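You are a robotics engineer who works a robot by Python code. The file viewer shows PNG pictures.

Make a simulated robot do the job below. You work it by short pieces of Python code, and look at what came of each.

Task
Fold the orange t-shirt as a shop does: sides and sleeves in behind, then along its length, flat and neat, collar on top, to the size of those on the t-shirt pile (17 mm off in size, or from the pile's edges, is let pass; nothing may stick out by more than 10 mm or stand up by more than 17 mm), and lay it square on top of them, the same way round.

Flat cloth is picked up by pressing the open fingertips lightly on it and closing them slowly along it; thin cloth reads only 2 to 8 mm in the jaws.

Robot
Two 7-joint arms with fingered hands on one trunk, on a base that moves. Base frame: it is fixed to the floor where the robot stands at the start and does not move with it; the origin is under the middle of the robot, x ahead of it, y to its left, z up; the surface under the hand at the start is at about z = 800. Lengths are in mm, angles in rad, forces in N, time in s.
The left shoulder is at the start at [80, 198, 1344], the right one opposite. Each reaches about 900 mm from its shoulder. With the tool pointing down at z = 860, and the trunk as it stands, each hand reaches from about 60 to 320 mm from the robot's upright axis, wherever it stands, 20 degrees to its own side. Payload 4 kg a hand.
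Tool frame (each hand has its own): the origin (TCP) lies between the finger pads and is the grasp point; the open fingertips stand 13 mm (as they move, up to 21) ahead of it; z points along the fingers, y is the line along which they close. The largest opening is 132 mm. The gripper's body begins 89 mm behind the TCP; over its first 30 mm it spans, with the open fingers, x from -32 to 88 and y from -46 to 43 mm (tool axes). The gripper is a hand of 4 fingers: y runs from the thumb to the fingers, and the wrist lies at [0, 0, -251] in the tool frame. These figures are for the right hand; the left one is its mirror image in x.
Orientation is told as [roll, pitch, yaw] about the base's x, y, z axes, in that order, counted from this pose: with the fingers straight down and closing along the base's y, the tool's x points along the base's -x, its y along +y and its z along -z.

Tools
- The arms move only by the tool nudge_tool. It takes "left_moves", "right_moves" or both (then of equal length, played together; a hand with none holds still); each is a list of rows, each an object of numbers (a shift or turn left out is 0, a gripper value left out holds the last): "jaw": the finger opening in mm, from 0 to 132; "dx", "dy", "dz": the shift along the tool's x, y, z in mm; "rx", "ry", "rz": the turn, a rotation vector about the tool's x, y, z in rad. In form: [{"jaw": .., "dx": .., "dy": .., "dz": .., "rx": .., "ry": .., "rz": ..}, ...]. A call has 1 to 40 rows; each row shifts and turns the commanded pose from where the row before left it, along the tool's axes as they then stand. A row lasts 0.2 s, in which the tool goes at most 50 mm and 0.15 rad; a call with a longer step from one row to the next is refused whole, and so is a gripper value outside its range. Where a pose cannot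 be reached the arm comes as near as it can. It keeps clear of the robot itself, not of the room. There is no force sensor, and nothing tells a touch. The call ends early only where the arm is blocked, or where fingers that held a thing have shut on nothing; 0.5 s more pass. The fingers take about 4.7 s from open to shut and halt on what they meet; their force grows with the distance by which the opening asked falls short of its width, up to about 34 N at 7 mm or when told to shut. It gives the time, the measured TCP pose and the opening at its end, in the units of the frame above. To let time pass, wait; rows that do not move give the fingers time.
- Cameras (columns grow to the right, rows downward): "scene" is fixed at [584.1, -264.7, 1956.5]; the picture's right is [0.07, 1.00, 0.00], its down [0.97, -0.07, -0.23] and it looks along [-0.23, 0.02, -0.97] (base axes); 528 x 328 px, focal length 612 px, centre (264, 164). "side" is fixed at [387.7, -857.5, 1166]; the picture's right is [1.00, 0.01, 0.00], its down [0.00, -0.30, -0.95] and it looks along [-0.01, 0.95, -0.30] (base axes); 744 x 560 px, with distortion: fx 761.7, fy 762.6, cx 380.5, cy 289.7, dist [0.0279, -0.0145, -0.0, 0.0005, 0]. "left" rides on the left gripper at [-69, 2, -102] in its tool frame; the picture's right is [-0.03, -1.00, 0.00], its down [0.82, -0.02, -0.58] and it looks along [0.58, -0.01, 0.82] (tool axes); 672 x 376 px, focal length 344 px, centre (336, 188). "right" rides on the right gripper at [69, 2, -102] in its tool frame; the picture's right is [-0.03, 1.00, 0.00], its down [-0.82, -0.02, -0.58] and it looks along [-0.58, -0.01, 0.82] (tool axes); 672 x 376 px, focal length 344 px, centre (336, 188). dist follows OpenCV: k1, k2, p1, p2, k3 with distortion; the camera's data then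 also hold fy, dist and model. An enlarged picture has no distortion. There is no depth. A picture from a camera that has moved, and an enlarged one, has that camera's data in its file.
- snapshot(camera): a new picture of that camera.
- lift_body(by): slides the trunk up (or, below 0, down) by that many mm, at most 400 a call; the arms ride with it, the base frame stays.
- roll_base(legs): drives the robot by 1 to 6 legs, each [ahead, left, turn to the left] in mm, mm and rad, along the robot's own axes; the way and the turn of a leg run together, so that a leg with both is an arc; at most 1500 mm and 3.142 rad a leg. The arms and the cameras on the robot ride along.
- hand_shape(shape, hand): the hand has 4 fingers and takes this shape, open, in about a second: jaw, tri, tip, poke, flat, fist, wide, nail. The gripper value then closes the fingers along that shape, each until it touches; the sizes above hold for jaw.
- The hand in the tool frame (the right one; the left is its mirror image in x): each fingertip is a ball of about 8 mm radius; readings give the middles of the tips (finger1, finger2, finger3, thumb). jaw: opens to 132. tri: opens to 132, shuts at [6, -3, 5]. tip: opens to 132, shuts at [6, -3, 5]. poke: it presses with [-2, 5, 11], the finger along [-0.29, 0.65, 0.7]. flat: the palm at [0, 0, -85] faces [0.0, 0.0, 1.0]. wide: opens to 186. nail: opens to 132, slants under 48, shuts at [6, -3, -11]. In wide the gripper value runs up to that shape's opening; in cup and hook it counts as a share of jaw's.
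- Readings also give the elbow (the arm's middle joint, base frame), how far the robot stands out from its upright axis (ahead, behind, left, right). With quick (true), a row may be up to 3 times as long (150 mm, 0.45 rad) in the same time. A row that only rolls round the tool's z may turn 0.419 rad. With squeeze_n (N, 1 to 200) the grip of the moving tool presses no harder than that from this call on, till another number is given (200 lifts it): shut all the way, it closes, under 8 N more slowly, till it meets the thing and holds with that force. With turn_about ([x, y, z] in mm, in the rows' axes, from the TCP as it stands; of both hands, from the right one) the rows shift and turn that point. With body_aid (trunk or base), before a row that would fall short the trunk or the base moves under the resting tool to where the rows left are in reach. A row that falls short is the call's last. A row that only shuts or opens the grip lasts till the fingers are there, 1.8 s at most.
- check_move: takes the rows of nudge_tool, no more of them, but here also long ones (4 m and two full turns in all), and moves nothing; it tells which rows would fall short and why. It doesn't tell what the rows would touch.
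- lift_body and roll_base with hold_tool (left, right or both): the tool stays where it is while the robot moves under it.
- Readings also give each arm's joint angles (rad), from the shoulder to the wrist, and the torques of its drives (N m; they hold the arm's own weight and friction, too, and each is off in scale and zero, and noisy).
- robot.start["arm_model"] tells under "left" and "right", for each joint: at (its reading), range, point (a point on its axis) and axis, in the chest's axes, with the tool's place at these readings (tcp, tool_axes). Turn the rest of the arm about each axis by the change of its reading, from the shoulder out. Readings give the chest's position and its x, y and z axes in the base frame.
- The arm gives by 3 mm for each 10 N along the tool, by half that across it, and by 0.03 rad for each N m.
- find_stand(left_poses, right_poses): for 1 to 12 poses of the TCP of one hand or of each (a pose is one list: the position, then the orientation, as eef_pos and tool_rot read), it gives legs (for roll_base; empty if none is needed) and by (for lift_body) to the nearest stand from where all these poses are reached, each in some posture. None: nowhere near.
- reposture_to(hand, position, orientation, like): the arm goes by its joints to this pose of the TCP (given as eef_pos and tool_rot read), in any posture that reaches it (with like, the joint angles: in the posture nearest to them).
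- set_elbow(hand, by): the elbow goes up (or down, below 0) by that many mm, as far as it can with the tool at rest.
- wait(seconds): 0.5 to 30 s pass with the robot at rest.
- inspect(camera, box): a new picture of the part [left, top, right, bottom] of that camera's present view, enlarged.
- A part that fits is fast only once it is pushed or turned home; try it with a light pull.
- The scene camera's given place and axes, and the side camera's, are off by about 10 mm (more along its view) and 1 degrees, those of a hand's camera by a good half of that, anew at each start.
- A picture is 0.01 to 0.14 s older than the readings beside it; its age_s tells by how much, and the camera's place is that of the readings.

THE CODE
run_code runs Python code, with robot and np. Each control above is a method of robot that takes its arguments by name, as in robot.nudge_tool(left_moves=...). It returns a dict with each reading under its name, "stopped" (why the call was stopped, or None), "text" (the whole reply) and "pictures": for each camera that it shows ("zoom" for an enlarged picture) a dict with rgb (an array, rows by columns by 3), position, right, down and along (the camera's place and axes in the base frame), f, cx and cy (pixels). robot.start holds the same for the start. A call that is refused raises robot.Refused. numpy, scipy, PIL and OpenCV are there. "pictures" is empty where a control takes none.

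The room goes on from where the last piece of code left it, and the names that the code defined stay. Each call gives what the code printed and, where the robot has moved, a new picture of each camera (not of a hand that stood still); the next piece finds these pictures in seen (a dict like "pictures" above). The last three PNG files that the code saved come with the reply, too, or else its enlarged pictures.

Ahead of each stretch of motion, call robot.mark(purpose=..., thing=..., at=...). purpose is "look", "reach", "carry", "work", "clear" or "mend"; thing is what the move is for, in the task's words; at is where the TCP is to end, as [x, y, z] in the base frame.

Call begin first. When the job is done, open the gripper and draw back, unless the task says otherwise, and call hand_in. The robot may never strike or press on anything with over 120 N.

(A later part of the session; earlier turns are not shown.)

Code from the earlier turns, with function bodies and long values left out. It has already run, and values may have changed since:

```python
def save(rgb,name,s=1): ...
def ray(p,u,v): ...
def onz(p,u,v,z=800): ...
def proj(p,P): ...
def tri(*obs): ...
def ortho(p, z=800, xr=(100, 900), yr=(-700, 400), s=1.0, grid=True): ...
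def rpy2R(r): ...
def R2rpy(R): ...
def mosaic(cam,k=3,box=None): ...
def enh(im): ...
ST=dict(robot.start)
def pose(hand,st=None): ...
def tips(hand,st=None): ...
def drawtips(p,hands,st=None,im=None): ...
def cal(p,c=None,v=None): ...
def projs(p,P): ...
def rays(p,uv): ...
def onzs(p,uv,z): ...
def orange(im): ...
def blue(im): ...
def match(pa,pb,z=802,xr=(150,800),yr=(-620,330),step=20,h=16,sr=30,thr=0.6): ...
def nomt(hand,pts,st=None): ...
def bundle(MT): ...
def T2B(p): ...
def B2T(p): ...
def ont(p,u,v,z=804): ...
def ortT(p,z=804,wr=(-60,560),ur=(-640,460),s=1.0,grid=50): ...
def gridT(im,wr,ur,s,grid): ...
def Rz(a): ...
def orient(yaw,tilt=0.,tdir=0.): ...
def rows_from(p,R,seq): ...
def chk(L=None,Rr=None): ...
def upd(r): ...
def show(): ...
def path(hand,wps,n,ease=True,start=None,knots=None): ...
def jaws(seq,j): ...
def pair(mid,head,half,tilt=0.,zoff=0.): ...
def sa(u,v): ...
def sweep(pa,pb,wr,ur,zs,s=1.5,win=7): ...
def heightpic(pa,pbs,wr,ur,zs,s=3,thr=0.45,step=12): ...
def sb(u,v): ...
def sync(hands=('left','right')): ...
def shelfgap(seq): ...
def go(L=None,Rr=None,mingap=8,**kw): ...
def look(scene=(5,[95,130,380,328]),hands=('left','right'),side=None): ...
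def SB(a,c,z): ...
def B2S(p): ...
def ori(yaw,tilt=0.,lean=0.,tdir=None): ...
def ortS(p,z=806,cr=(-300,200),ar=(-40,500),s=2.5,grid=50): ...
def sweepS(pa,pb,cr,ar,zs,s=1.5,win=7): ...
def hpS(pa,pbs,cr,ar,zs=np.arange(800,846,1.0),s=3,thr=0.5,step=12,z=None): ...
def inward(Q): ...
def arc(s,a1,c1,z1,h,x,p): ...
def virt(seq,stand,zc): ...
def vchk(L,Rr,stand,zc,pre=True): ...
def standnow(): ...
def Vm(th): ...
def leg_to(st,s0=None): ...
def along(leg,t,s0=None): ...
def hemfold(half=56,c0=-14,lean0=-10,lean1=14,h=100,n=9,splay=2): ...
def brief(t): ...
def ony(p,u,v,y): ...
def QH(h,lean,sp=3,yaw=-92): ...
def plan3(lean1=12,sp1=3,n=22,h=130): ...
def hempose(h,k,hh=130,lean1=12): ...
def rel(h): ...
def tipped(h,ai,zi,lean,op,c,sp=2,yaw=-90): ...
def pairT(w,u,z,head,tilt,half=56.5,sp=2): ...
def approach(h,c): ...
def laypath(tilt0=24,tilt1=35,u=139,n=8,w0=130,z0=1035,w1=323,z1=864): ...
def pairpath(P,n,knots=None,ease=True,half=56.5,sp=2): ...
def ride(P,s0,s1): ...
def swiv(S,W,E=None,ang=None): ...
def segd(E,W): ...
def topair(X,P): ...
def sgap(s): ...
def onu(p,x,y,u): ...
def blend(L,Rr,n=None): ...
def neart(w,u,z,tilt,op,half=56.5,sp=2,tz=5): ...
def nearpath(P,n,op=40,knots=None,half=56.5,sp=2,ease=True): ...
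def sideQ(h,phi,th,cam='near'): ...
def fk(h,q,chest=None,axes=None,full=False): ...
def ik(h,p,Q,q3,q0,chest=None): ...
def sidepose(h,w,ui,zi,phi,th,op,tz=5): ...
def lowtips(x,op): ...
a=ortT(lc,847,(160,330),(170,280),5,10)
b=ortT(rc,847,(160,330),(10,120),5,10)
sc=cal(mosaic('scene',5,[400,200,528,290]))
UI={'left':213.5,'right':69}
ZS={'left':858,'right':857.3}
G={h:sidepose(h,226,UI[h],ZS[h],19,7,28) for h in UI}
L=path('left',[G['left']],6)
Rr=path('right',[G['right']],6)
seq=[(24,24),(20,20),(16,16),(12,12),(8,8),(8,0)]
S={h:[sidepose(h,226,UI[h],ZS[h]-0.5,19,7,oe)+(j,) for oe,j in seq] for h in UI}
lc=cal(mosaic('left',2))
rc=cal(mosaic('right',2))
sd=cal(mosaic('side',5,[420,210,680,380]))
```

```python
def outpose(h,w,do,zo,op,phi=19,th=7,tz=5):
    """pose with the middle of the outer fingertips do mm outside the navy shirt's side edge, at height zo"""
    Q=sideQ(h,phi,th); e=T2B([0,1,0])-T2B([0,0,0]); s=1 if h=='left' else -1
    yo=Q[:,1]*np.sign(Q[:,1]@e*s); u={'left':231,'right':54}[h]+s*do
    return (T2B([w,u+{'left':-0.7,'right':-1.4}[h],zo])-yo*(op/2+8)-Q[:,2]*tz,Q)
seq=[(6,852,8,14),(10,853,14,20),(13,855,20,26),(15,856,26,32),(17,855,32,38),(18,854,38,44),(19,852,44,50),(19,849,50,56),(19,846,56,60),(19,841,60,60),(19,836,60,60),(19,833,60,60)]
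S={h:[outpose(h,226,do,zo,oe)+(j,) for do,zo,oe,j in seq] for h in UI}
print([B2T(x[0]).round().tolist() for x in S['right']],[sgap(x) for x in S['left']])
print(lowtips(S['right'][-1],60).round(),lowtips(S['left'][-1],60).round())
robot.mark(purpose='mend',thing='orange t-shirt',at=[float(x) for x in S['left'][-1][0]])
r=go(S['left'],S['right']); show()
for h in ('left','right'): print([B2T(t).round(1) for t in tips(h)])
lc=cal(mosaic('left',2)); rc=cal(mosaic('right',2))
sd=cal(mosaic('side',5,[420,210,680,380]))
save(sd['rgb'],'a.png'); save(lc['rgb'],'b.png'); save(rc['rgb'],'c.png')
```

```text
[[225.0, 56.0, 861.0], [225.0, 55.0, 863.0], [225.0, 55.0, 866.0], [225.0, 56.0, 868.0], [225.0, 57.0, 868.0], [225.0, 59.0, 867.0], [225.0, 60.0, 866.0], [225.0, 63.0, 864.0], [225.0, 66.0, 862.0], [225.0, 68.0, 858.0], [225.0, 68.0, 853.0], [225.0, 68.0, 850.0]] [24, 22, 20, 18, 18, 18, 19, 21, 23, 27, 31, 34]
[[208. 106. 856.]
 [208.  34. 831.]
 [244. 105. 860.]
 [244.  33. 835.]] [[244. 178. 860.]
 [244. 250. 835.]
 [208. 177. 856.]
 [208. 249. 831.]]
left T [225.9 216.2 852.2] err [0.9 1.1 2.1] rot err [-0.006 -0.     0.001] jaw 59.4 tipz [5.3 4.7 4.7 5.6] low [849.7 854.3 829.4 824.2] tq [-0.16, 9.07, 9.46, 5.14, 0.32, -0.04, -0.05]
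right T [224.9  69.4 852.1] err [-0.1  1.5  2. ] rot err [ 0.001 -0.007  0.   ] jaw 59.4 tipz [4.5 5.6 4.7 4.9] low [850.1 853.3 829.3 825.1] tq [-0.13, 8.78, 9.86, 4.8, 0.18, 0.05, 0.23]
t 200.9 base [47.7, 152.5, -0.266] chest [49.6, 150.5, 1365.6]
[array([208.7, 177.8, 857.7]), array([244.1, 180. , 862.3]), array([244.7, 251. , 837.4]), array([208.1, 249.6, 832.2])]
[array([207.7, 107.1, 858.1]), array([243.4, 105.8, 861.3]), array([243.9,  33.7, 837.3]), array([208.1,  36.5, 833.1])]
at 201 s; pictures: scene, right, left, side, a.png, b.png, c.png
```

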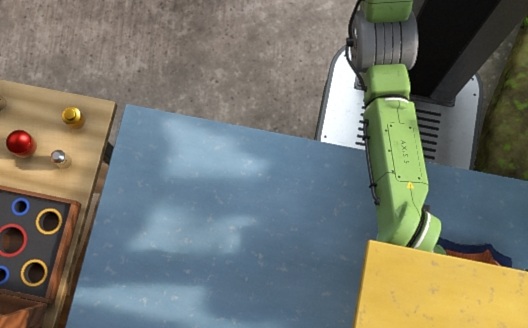

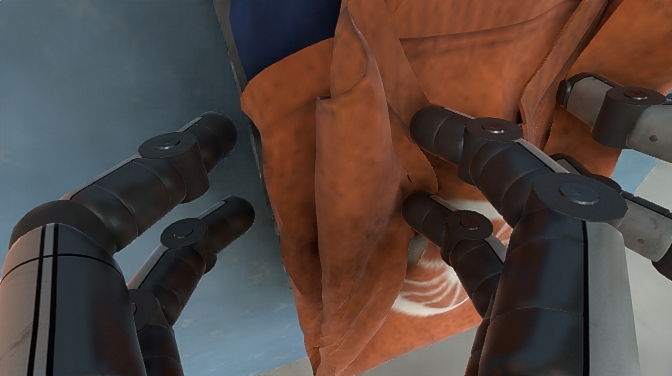

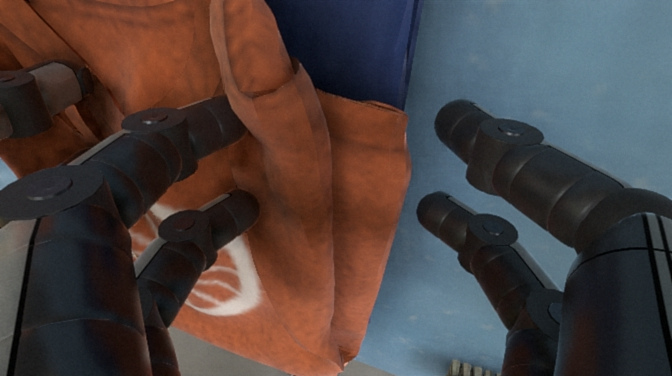

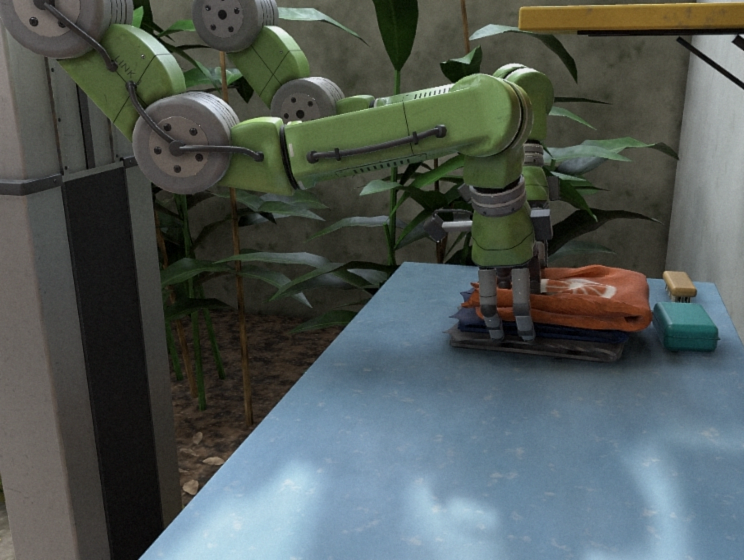

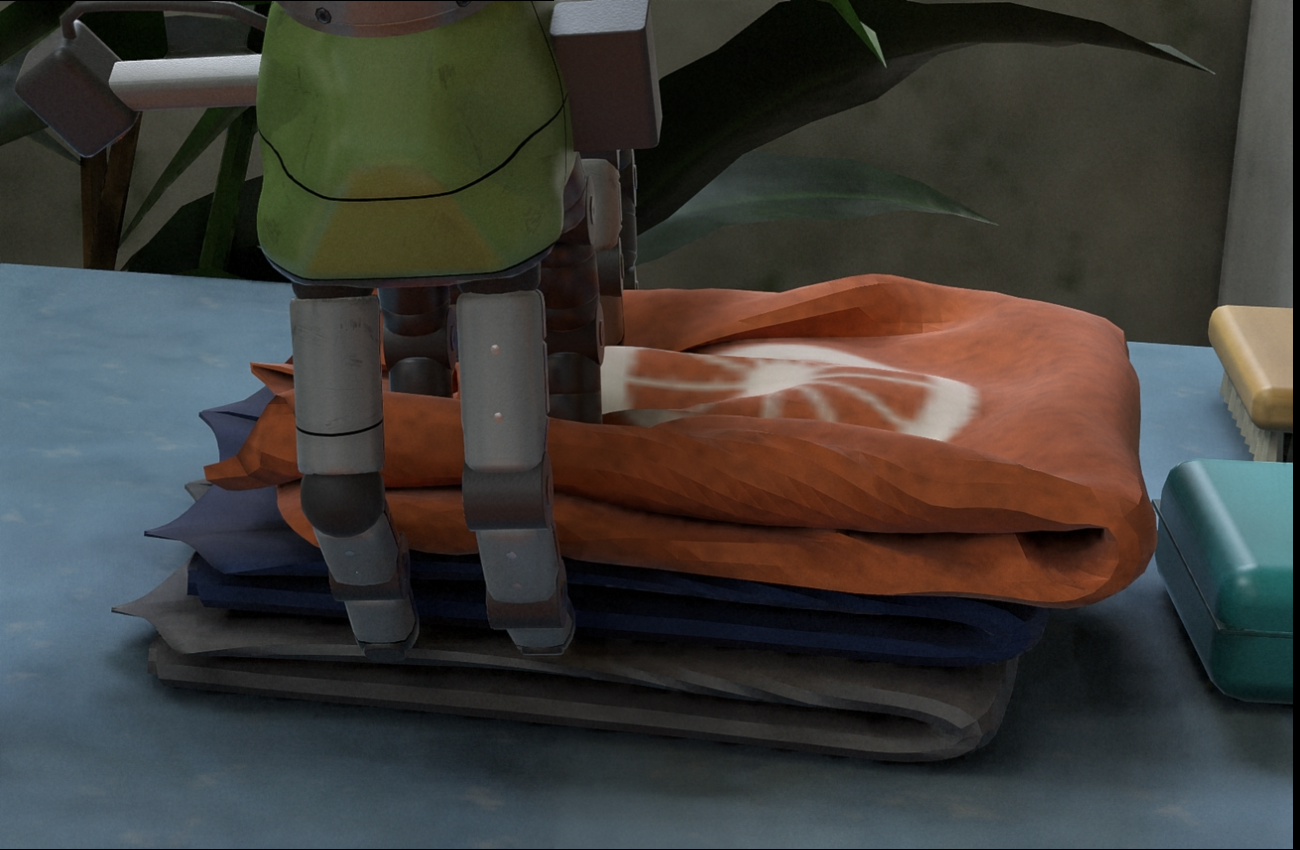

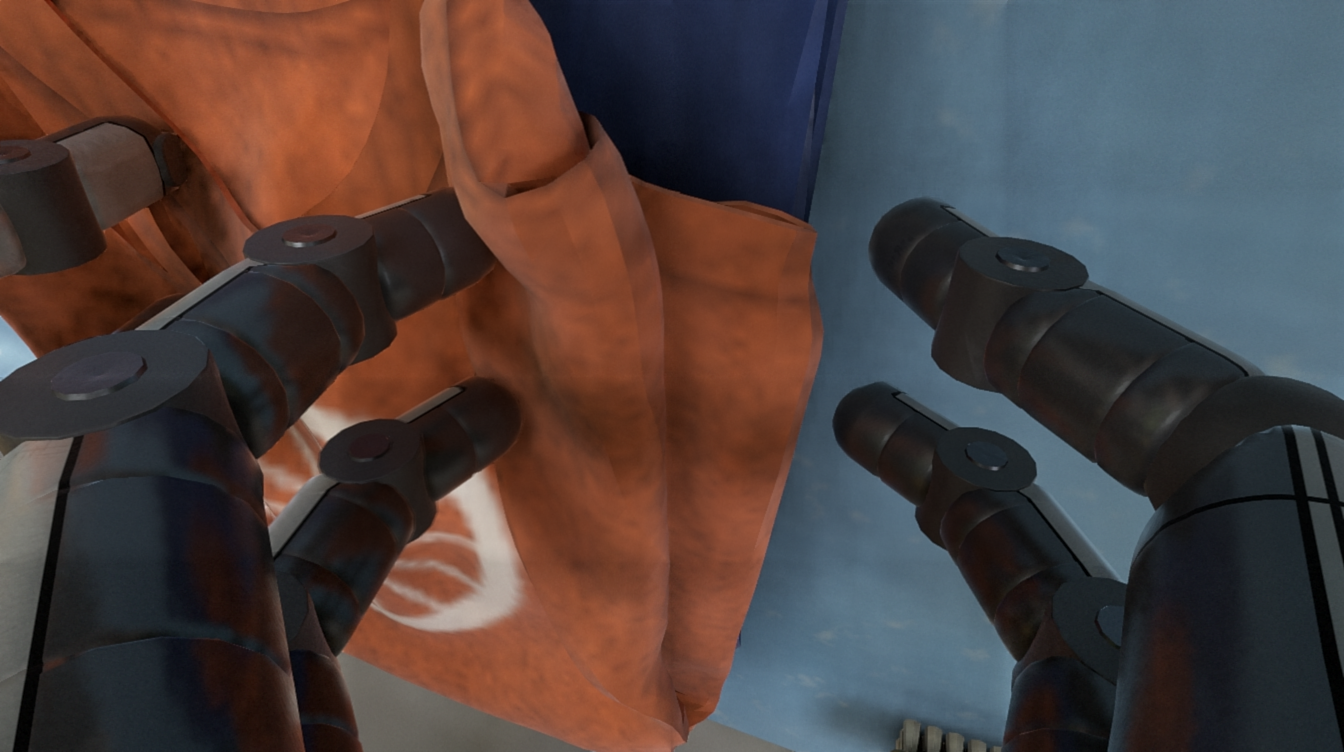

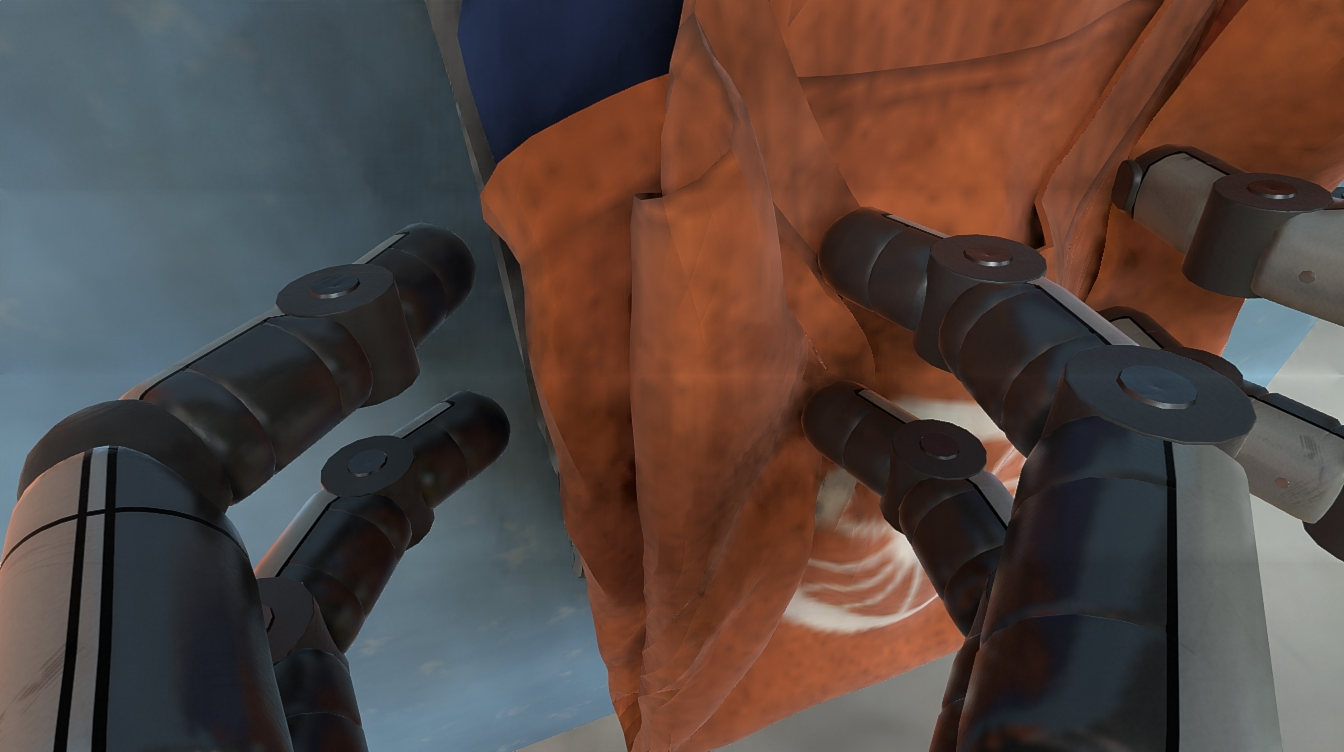

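```python
a=ortT(lc,846,(160,330),(150,280),4.5,10); b=ortT(rc,846,(160,330),(10,150),4.5,10)
save(np.hstack([b,a]),'a.png'); print(B2T(lc['position']),B2T(rc['position']))
sc=cal(mosaic('scene',5,[400,200,528,290])); save(ortT(sc,848,(110,200),(20,260),5,10),'b.png')
```

```text
[148.32534409 243.35785241 938.28096241] [141.88206572  43.14849029 942.39142805]
at 201 s; pictures: a.png, b.png
```

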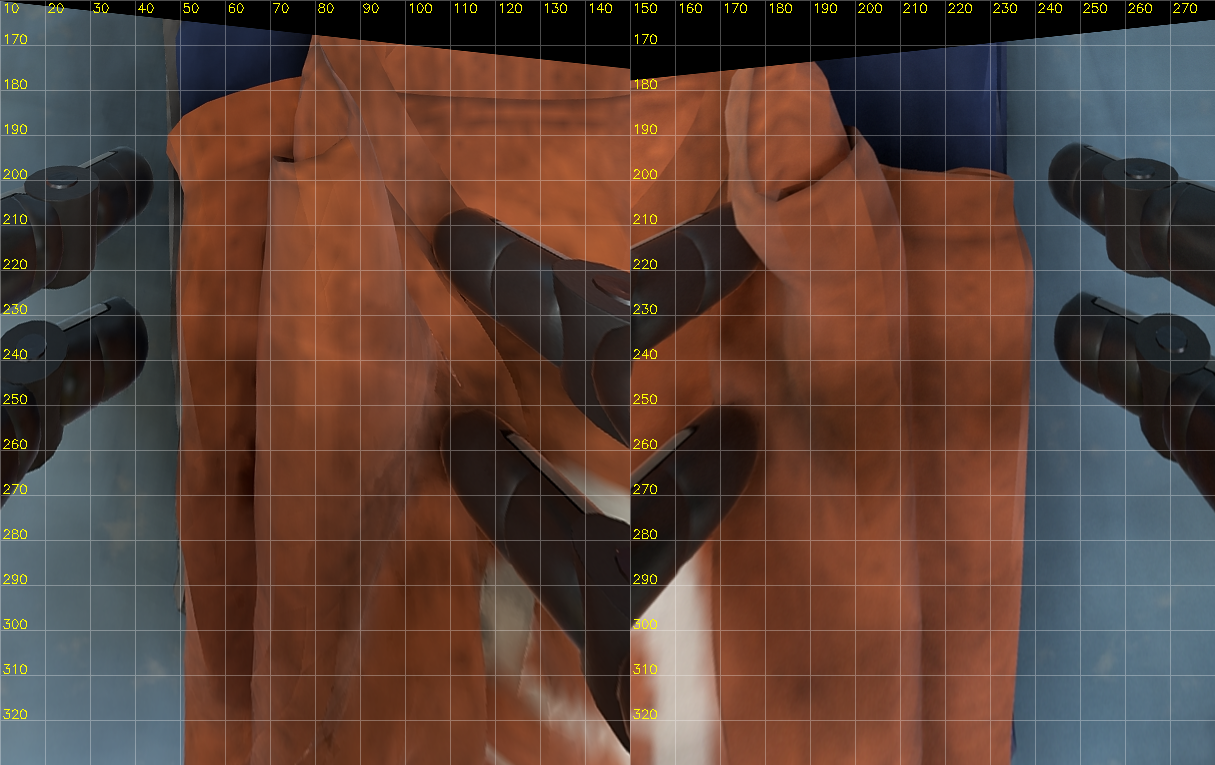

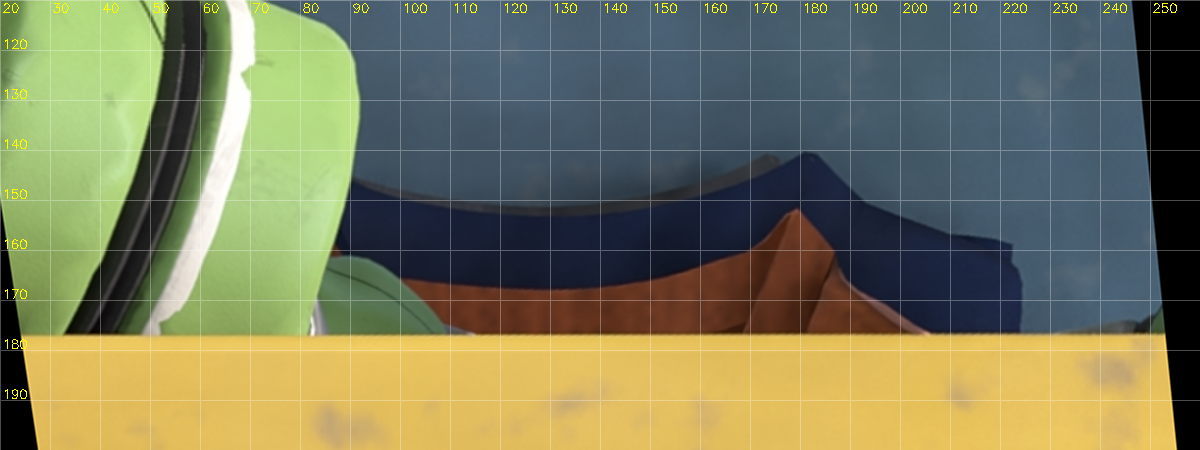

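```python
seq=[(14,834.3,55,55),(9,835,49,49),(7.5,836.5,45,45),(7,839.5,41,41),(5,843,37,37),(2,846,33,33)]
S={h:[outpose(h,226,do,zo,oe)+(j,) for do,zo,oe,j in seq] for h in UI}
for x,s_ in zip(S['right'],seq): print(lowtips(x,s_[2]).round()[:2].tolist(),sgap(x))
r=go(S['left'],S['right']); show()
for h in ('left','right'): print([B2T(t).round(1) for t in tips(h)])
lc=cal(mosaic('left',2)); rc=cal(mosaic('right',2))
sd=cal(mosaic('side',5,[420,210,680,380]))
save(sd['rgb'],'a.png'); save(lc['rgb'],'b.png'); save(rc['rgb'],'c.png')
```

```text
[[208.0, 106.0, 855.0], [208.0, 39.0, 832.0]] 33
[[208.0, 106.0, 854.0], [208.0, 44.0, 833.0]] 34
[[208.0, 103.0, 854.0], [208.0, 46.0, 834.0]] 33
[[208.0, 100.0, 856.0], [208.0, 46.0, 837.0]] 31
[[208.0, 98.0, 858.0], [208.0, 48.0, 841.0]] 28
[[208.0, 98.0, 860.0], [208.0, 51.0, 844.0]] 26
left T [225.2 213.1 859. ] err [0.5 2.3 0.3] rot err [ 0.001 -0.002  0.003] jaw 33.8 tipz [3.8 2.5 4.  4.8] low [851.8 856.6 842.  836.2] tq [-1.74, 9.13, 11.07, 5.86, 1.11, 0.64, 0.04]
right T [224.8  72.6 858.7] err [-0.5  0.6  0. ] rot err [-0.002 -0.004  0.004] jaw 32.0 tipz [4.2 2.5 2.5 5.3] low [851.  856.7 845.2 835.1] tq [-1.66, 10.15, 11.8, 5.72, 0.91, 0.34, 0.29]
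t 203.2 base [47.7, 152.5, -0.266] chest [50.2, 150.3, 1365.5]
[array([208.8, 192.6, 859.8]), array([243.5, 196.2, 864.6]), array([243.1, 233.9, 850. ]), array([208.3, 234.8, 844.2])]
[array([207.7,  93.2, 859. ]), array([242.8,  90.8, 864.7]), array([243.5,  57.2, 853.2]), array([206.9,  50.7, 843.1])]
at 204 s; pictures: scene, right, left, side, a.png, b.png, c.png
```

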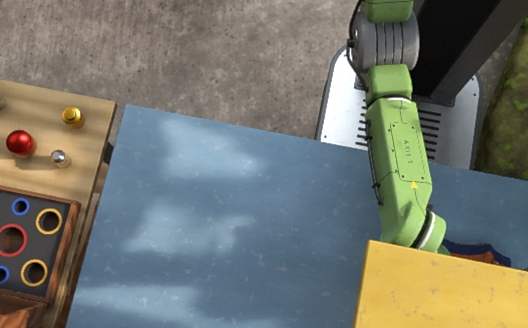

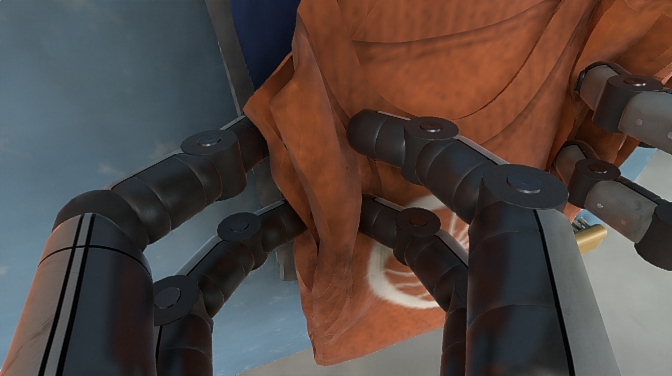

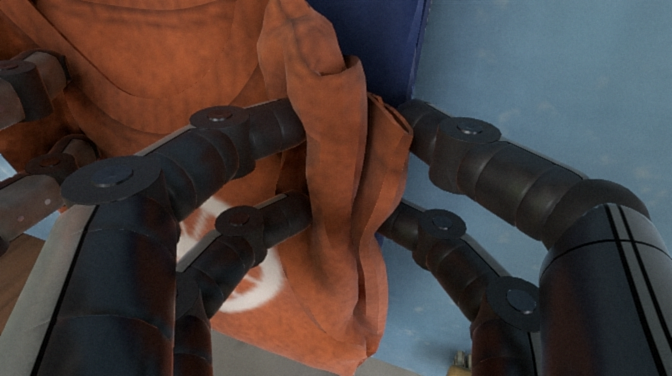

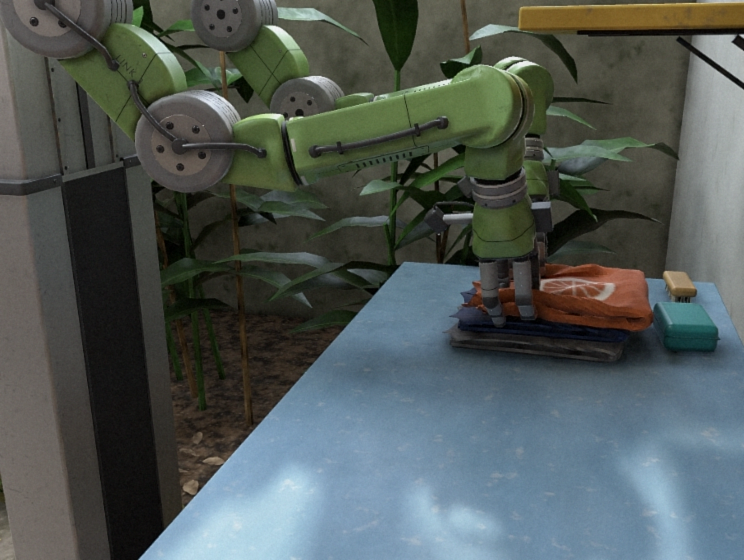

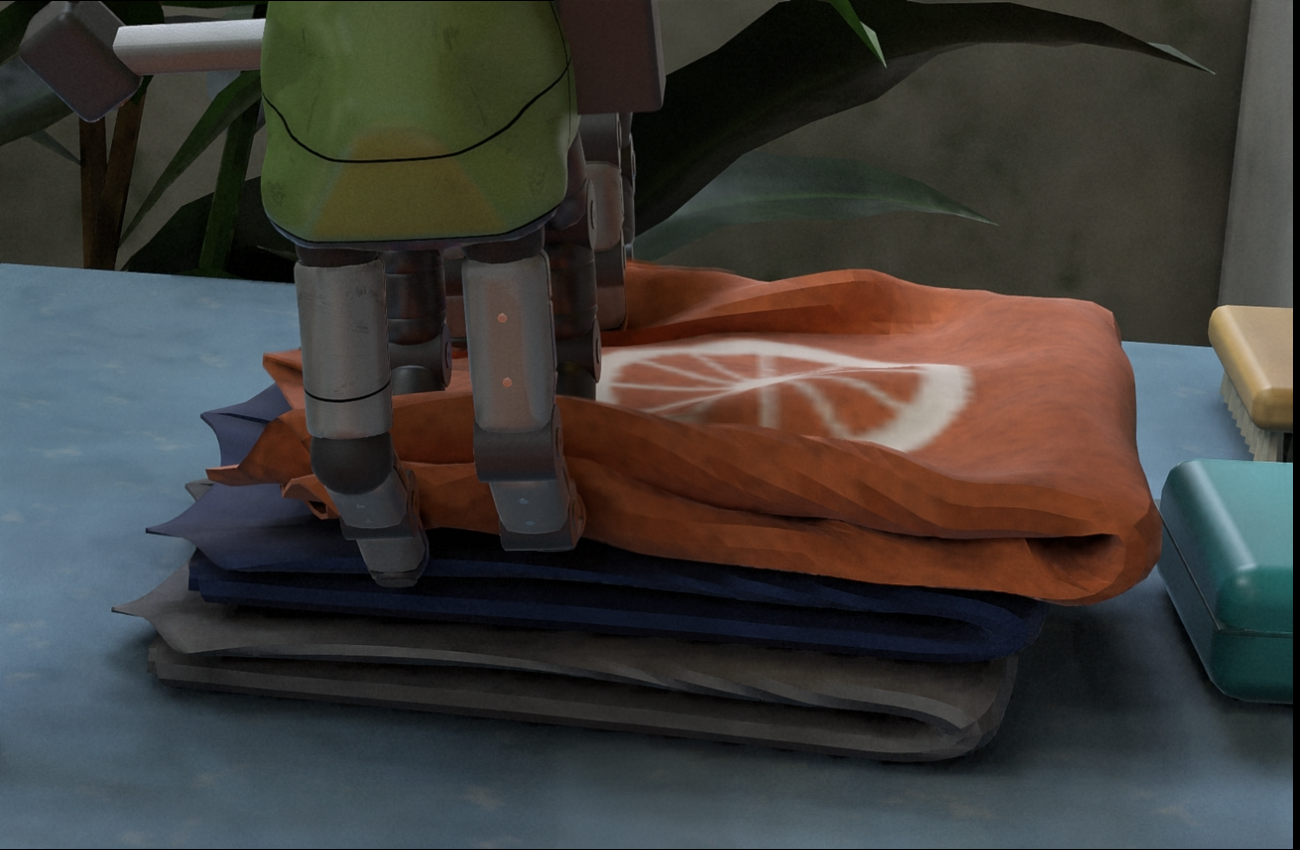

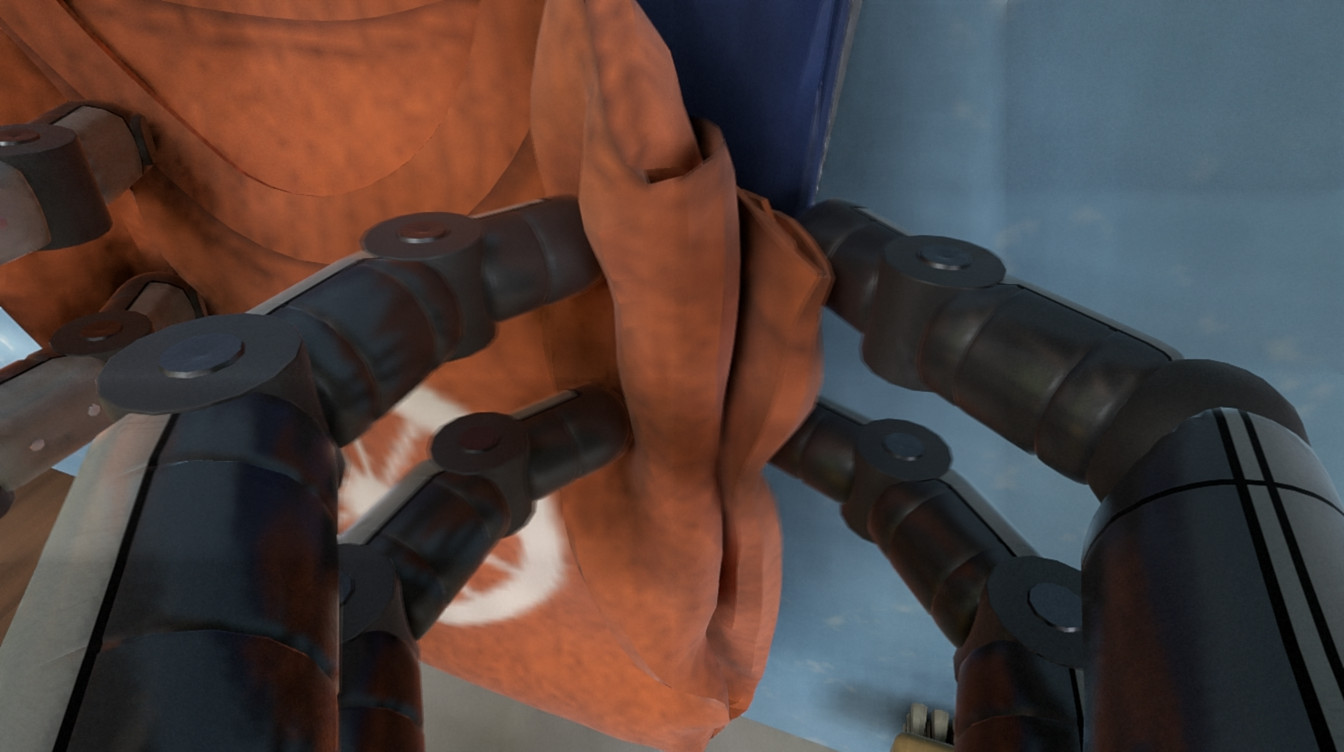

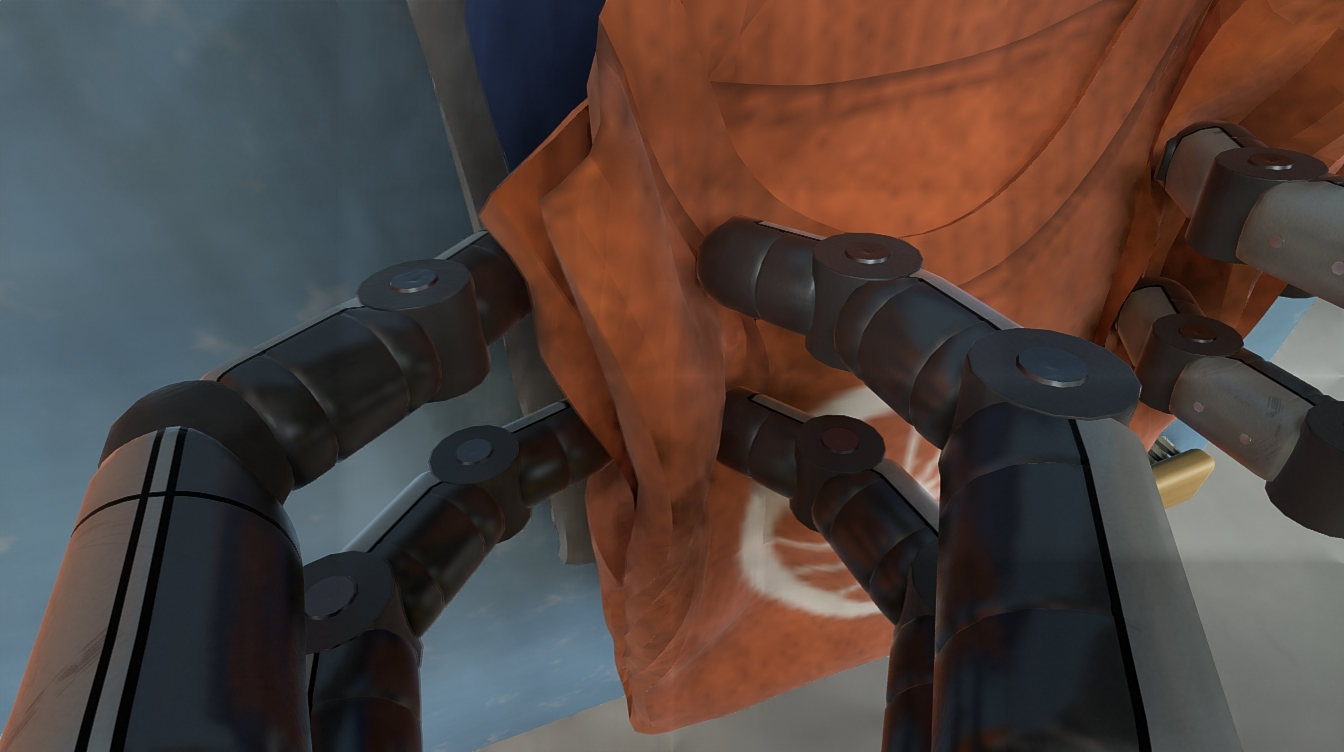

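```python
seq=[(3,850.5,31,29),(2,853,26,24),(1,855,21,19),(0.5,856.5,16,14),(0,858,12,9),(0,859,9,5)]
S={h:[outpose(h,226,do,zo,oe)+(j,) for do,zo,oe,j in seq] for h in UI}
for x,s_ in zip(S['right'],seq): print(lowtips(x,s_[2]).round()[:2].tolist(),sgap(x))
r=go(S['left'],S['right'],squeeze_n=15); show()
for h in ('left','right'): print([B2T(t).round(1) for t in tips(h)])
lc=cal(mosaic('left',2)); rc=cal(mosaic('right',2))
sd=cal(mosaic('side',5,[420,210,680,380]))
save(sd['rgb'],'a.png'); save(lc['rgb'],'b.png'); save(rc['rgb'],'c.png')
```

```text
[[208.0, 95.0, 864.0], [208.0, 50.0, 848.0]] 22
[[208.0, 91.0, 865.0], [208.0, 51.0, 851.0]] 21
[[208.0, 87.0, 865.0], [208.0, 52.0, 853.0]] 20
[[208.0, 83.0, 865.0], [208.0, 53.0, 854.0]] 19
[[208.0, 80.0, 865.0], [208.0, 53.0, 856.0]] 18
[[208.0, 77.0, 865.0], [208.0, 53.0, 857.0]] 18
Traceback (most recent call last):
  File "code125", line 4, in <module>
    r=go(S['left'],S['right'],squeeze_n=15); show()
  File "code39", line 8, in go
    elif g<mingap: raise RuntimeError(f'too near the shelf: {g}')
                   ^^^^^^^^^^^^^^^^^^^^^^^^^^^^^^^^^^^^^^^^^^^^^^
RuntimeError: too near the shelf: 7
at 204 s; pictures: none, as the robot has not moved
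```

```python
ths=[8,8.6,9,9.3,9.5,9.5]
S={h:[outpose(h,226,do,zo,oe,phi=18.7,th=t)+(j,) for (do,zo,oe,j),t in zip(seq,ths)] for h in UI}
print([sgap(x) for x in S['left']],shelfgap(S['left']),ik('right',*S['right'][-1][:2],ST['right_joint angles'][2],np.array(ST['right_joint angles']))[0].round(3))
r=go(S['left'],S['right'],squeeze_n=15); show()
for h in ('left','right'): print([B2T(t).round(1) for t in tips(h)])
lc=cal(mosaic('left',2)); rc=cal(mosaic('right',2))
sd=cal(mosaic('side',5,[420,210,680,380]))
save(sd['rgb'],'a.png'); save(lc['rgb'],'b.png'); save(rc['rgb'],'c.png')
```

```text
[24, 25, 25, 25, 25, 24] [14, 14, 15, 15, 15, 14] [-0.254 -0.062  0.518  1.361  2.798  1.905  1.271]
left T [225.3 219.4 867.8] err [-0.  -0.7  0.1] rot err [-0.004  0.004  0.003] jaw 12.6 tipz [3.3 3.7 3.3 3.6] low [857.3 863.1 856.7 850.2] tq [1.64, 9.87, 11.55, 6.35, -0.65, -0.62, -0.03]
right T [224.3  65.8 867.9] err [-0.1  3.   0.2] rot err [ 0.001 -0.     0.002] jaw 14.0 tipz [1.9 2.9 3.7 2.8] low [858.4 863.4 856.2 851.2] tq [1.71, 8.51, 10.77, 5.6, -0.83, -0.23, 0.22]
t 207.2 base [47.7, 152.5, -0.266] chest [50.6, 150.2, 1365.5]
[array([208. , 207.5, 865.3]), array([243.7, 207.7, 871.1]), array([242.7, 227. , 864.7]), array([208.3, 227.5, 858.2])]
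[array([205.9,  77. , 866.4]), array([242.6,  75.7, 871.4]), array([243. ,  56.8, 864.2]), array([207. ,  58. , 859.2])]
at 207 s; pictures: scene, right, left, side, a.png, b.png, c.png
```

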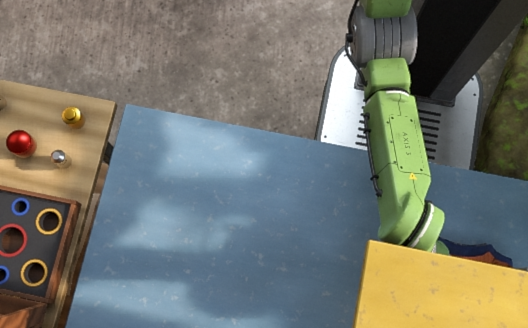

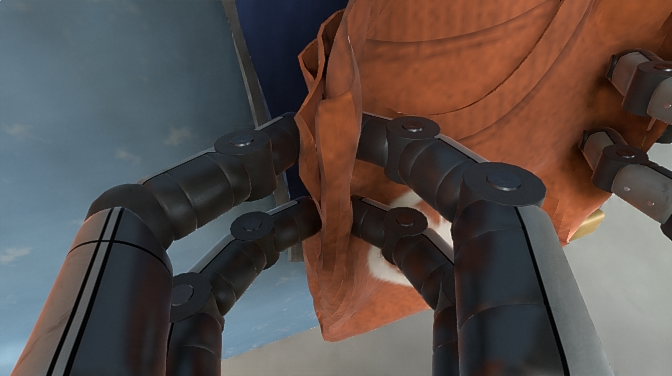

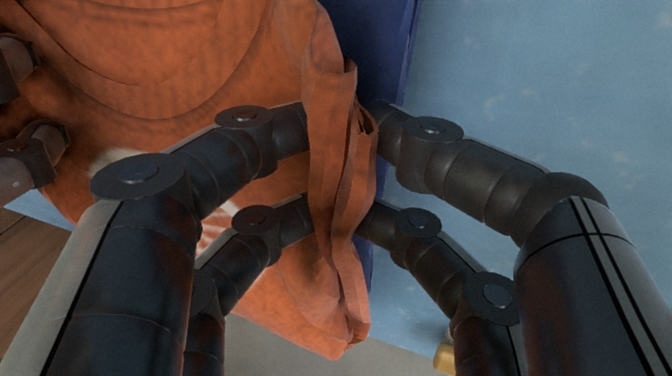

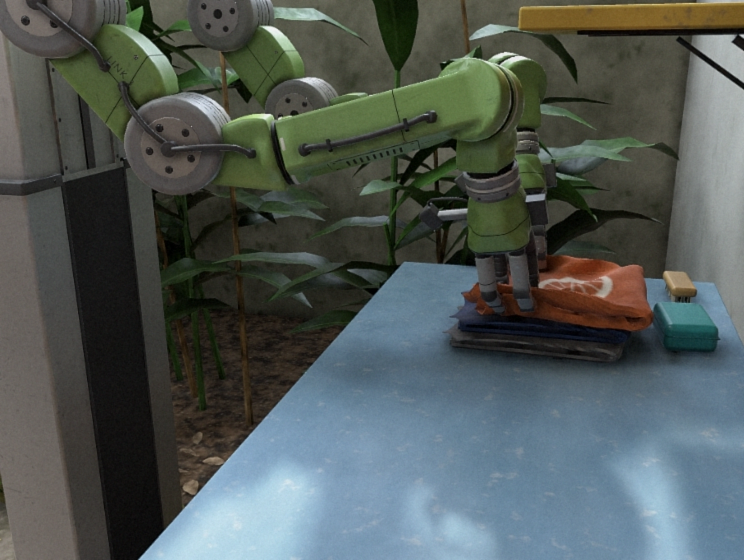

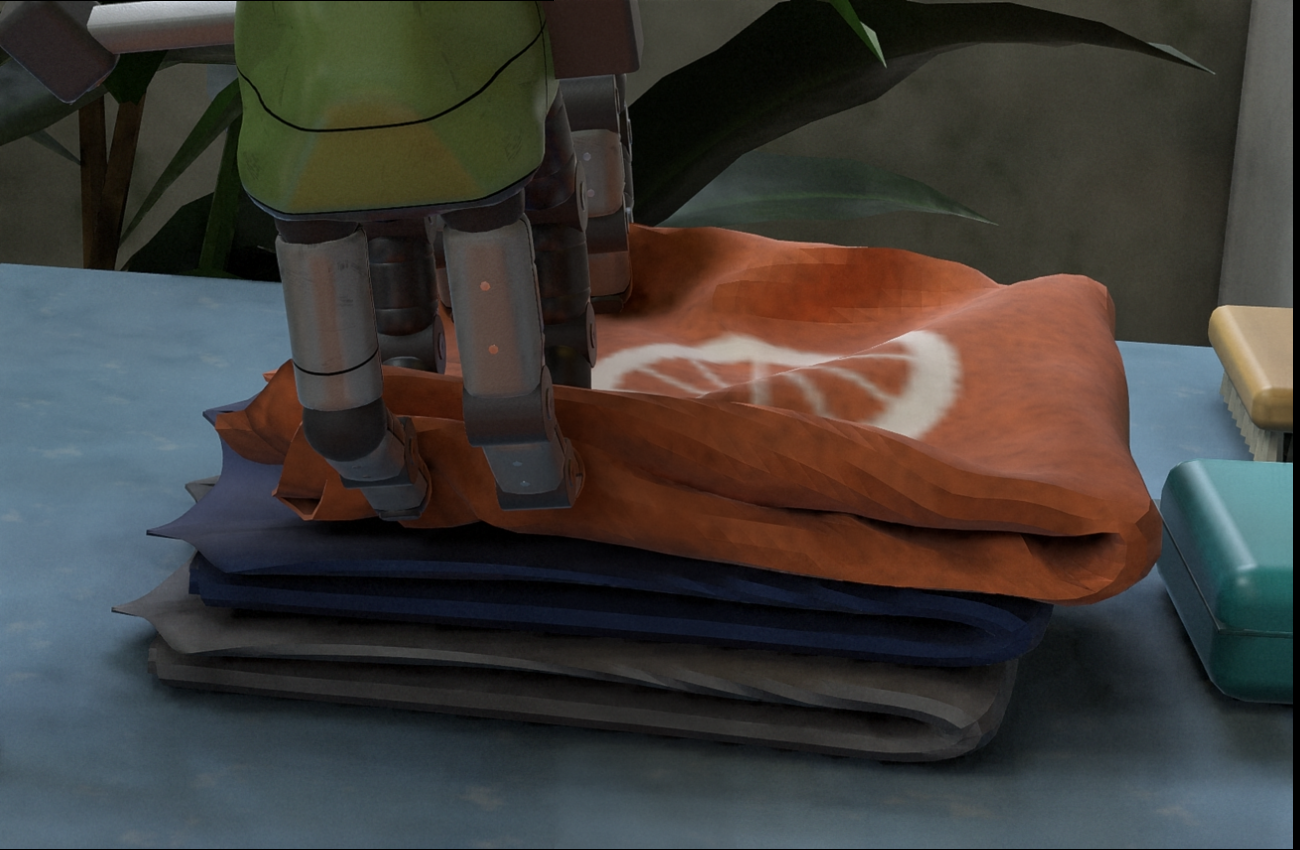

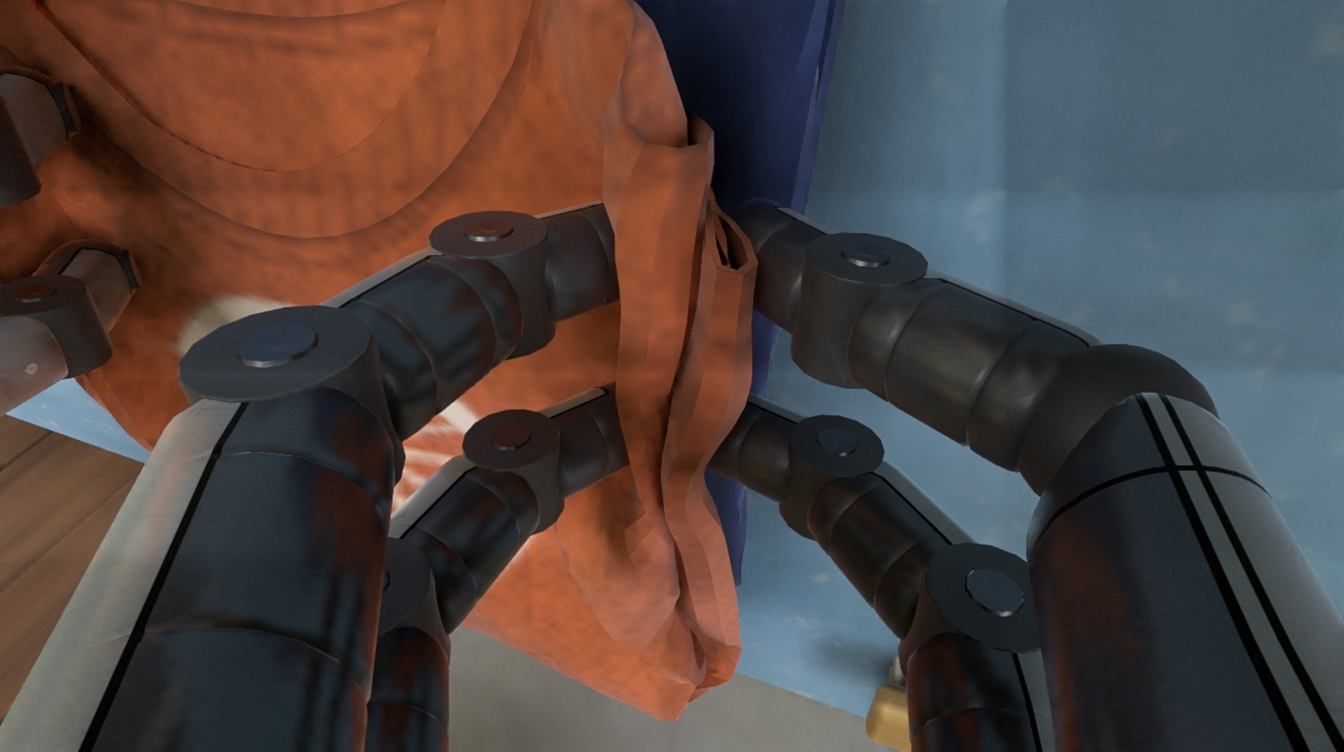

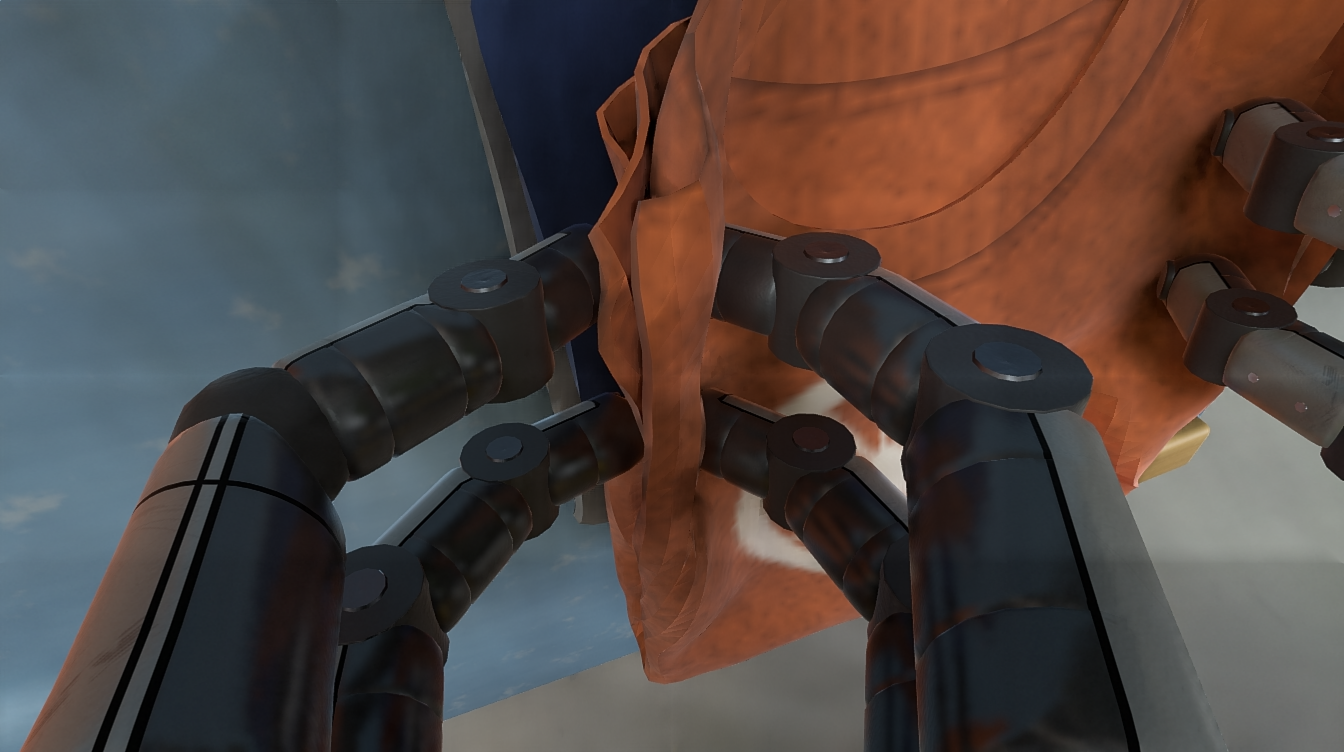

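```python
seq=[(224,-0.5,861),(219,-0.7,863),(213,-0.7,864),(208,-0.7,864),(205.5,-0.7,863)]
S={h:[outpose(h,w,do,zo,9,phi=18.7,th=9.5) for w,do,zo in seq] for h in UI}
print([sgap(x) for x in S['left']],shelfgap(S['left']))
robot.mark(purpose='mend',thing='orange t-shirt',at=[float(x) for x in S['left'][-1][0]])
r=go(S['left'],S['right']); show()
for h in ('left','right'): print([B2T(t).round(1) for t in tips(h)])
lc=cal(mosaic('left',2)); rc=cal(mosaic('right',2))
sd=cal(mosaic('side',5,[420,210,680,380])); sc=cal(mosaic('scene',5,[400,200,528,290]))
save(sd['rgb'],'a.png'); save(ortT(sc,850,(110,200),(20,260),5,10),'b.png'); save(np.hstack([rc['rgb'],lc['rgb']]),'c.png',0.6)
```

```text
[24, 26, 29, 32, 35] [14, 16, 19, 23, 25]
left T [204.6 219.3 871.7] err [-0.1 -0.   0. ] rot err [-0.004  0.003  0.003] jaw 10.1 tipz [3.3 5.1 4.1 4.3] low [861.2 865.2 860.2 853.4] tq [0.94, 9.45, 10.84, 6.43, -0.45, -0.59, 0.06]
right T [204.   65.7 872.4] err [-0.1  2.3  0.7] rot err [ 0.001 -0.002 -0.   ] jaw 11.9 tipz [4.3 4.2 3.7 2.8] low [860.7 866.9 860.7 855.7] tq [1.36, 8.26, 10.67, 5.43, -0.71, -0.18, 0.22]
t 208.8 base [47.7, 152.5, -0.266] chest [50.2, 150.3, 1365.5]
[array([187.3, 207.5, 869.2]), array([223.3, 208.5, 873.2]), array([222.9, 226.2, 868.2]), array([187.3, 227.1, 861.4])]
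[array([186.7,  77.6, 868.7]), array([222.3,  76.7, 874.9]), array([222.7,  56.7, 868.7]), array([186.8,  58. , 863.7])]
at 210 s; pictures: scene, right, left, side, a.png, b.png, c.png
```

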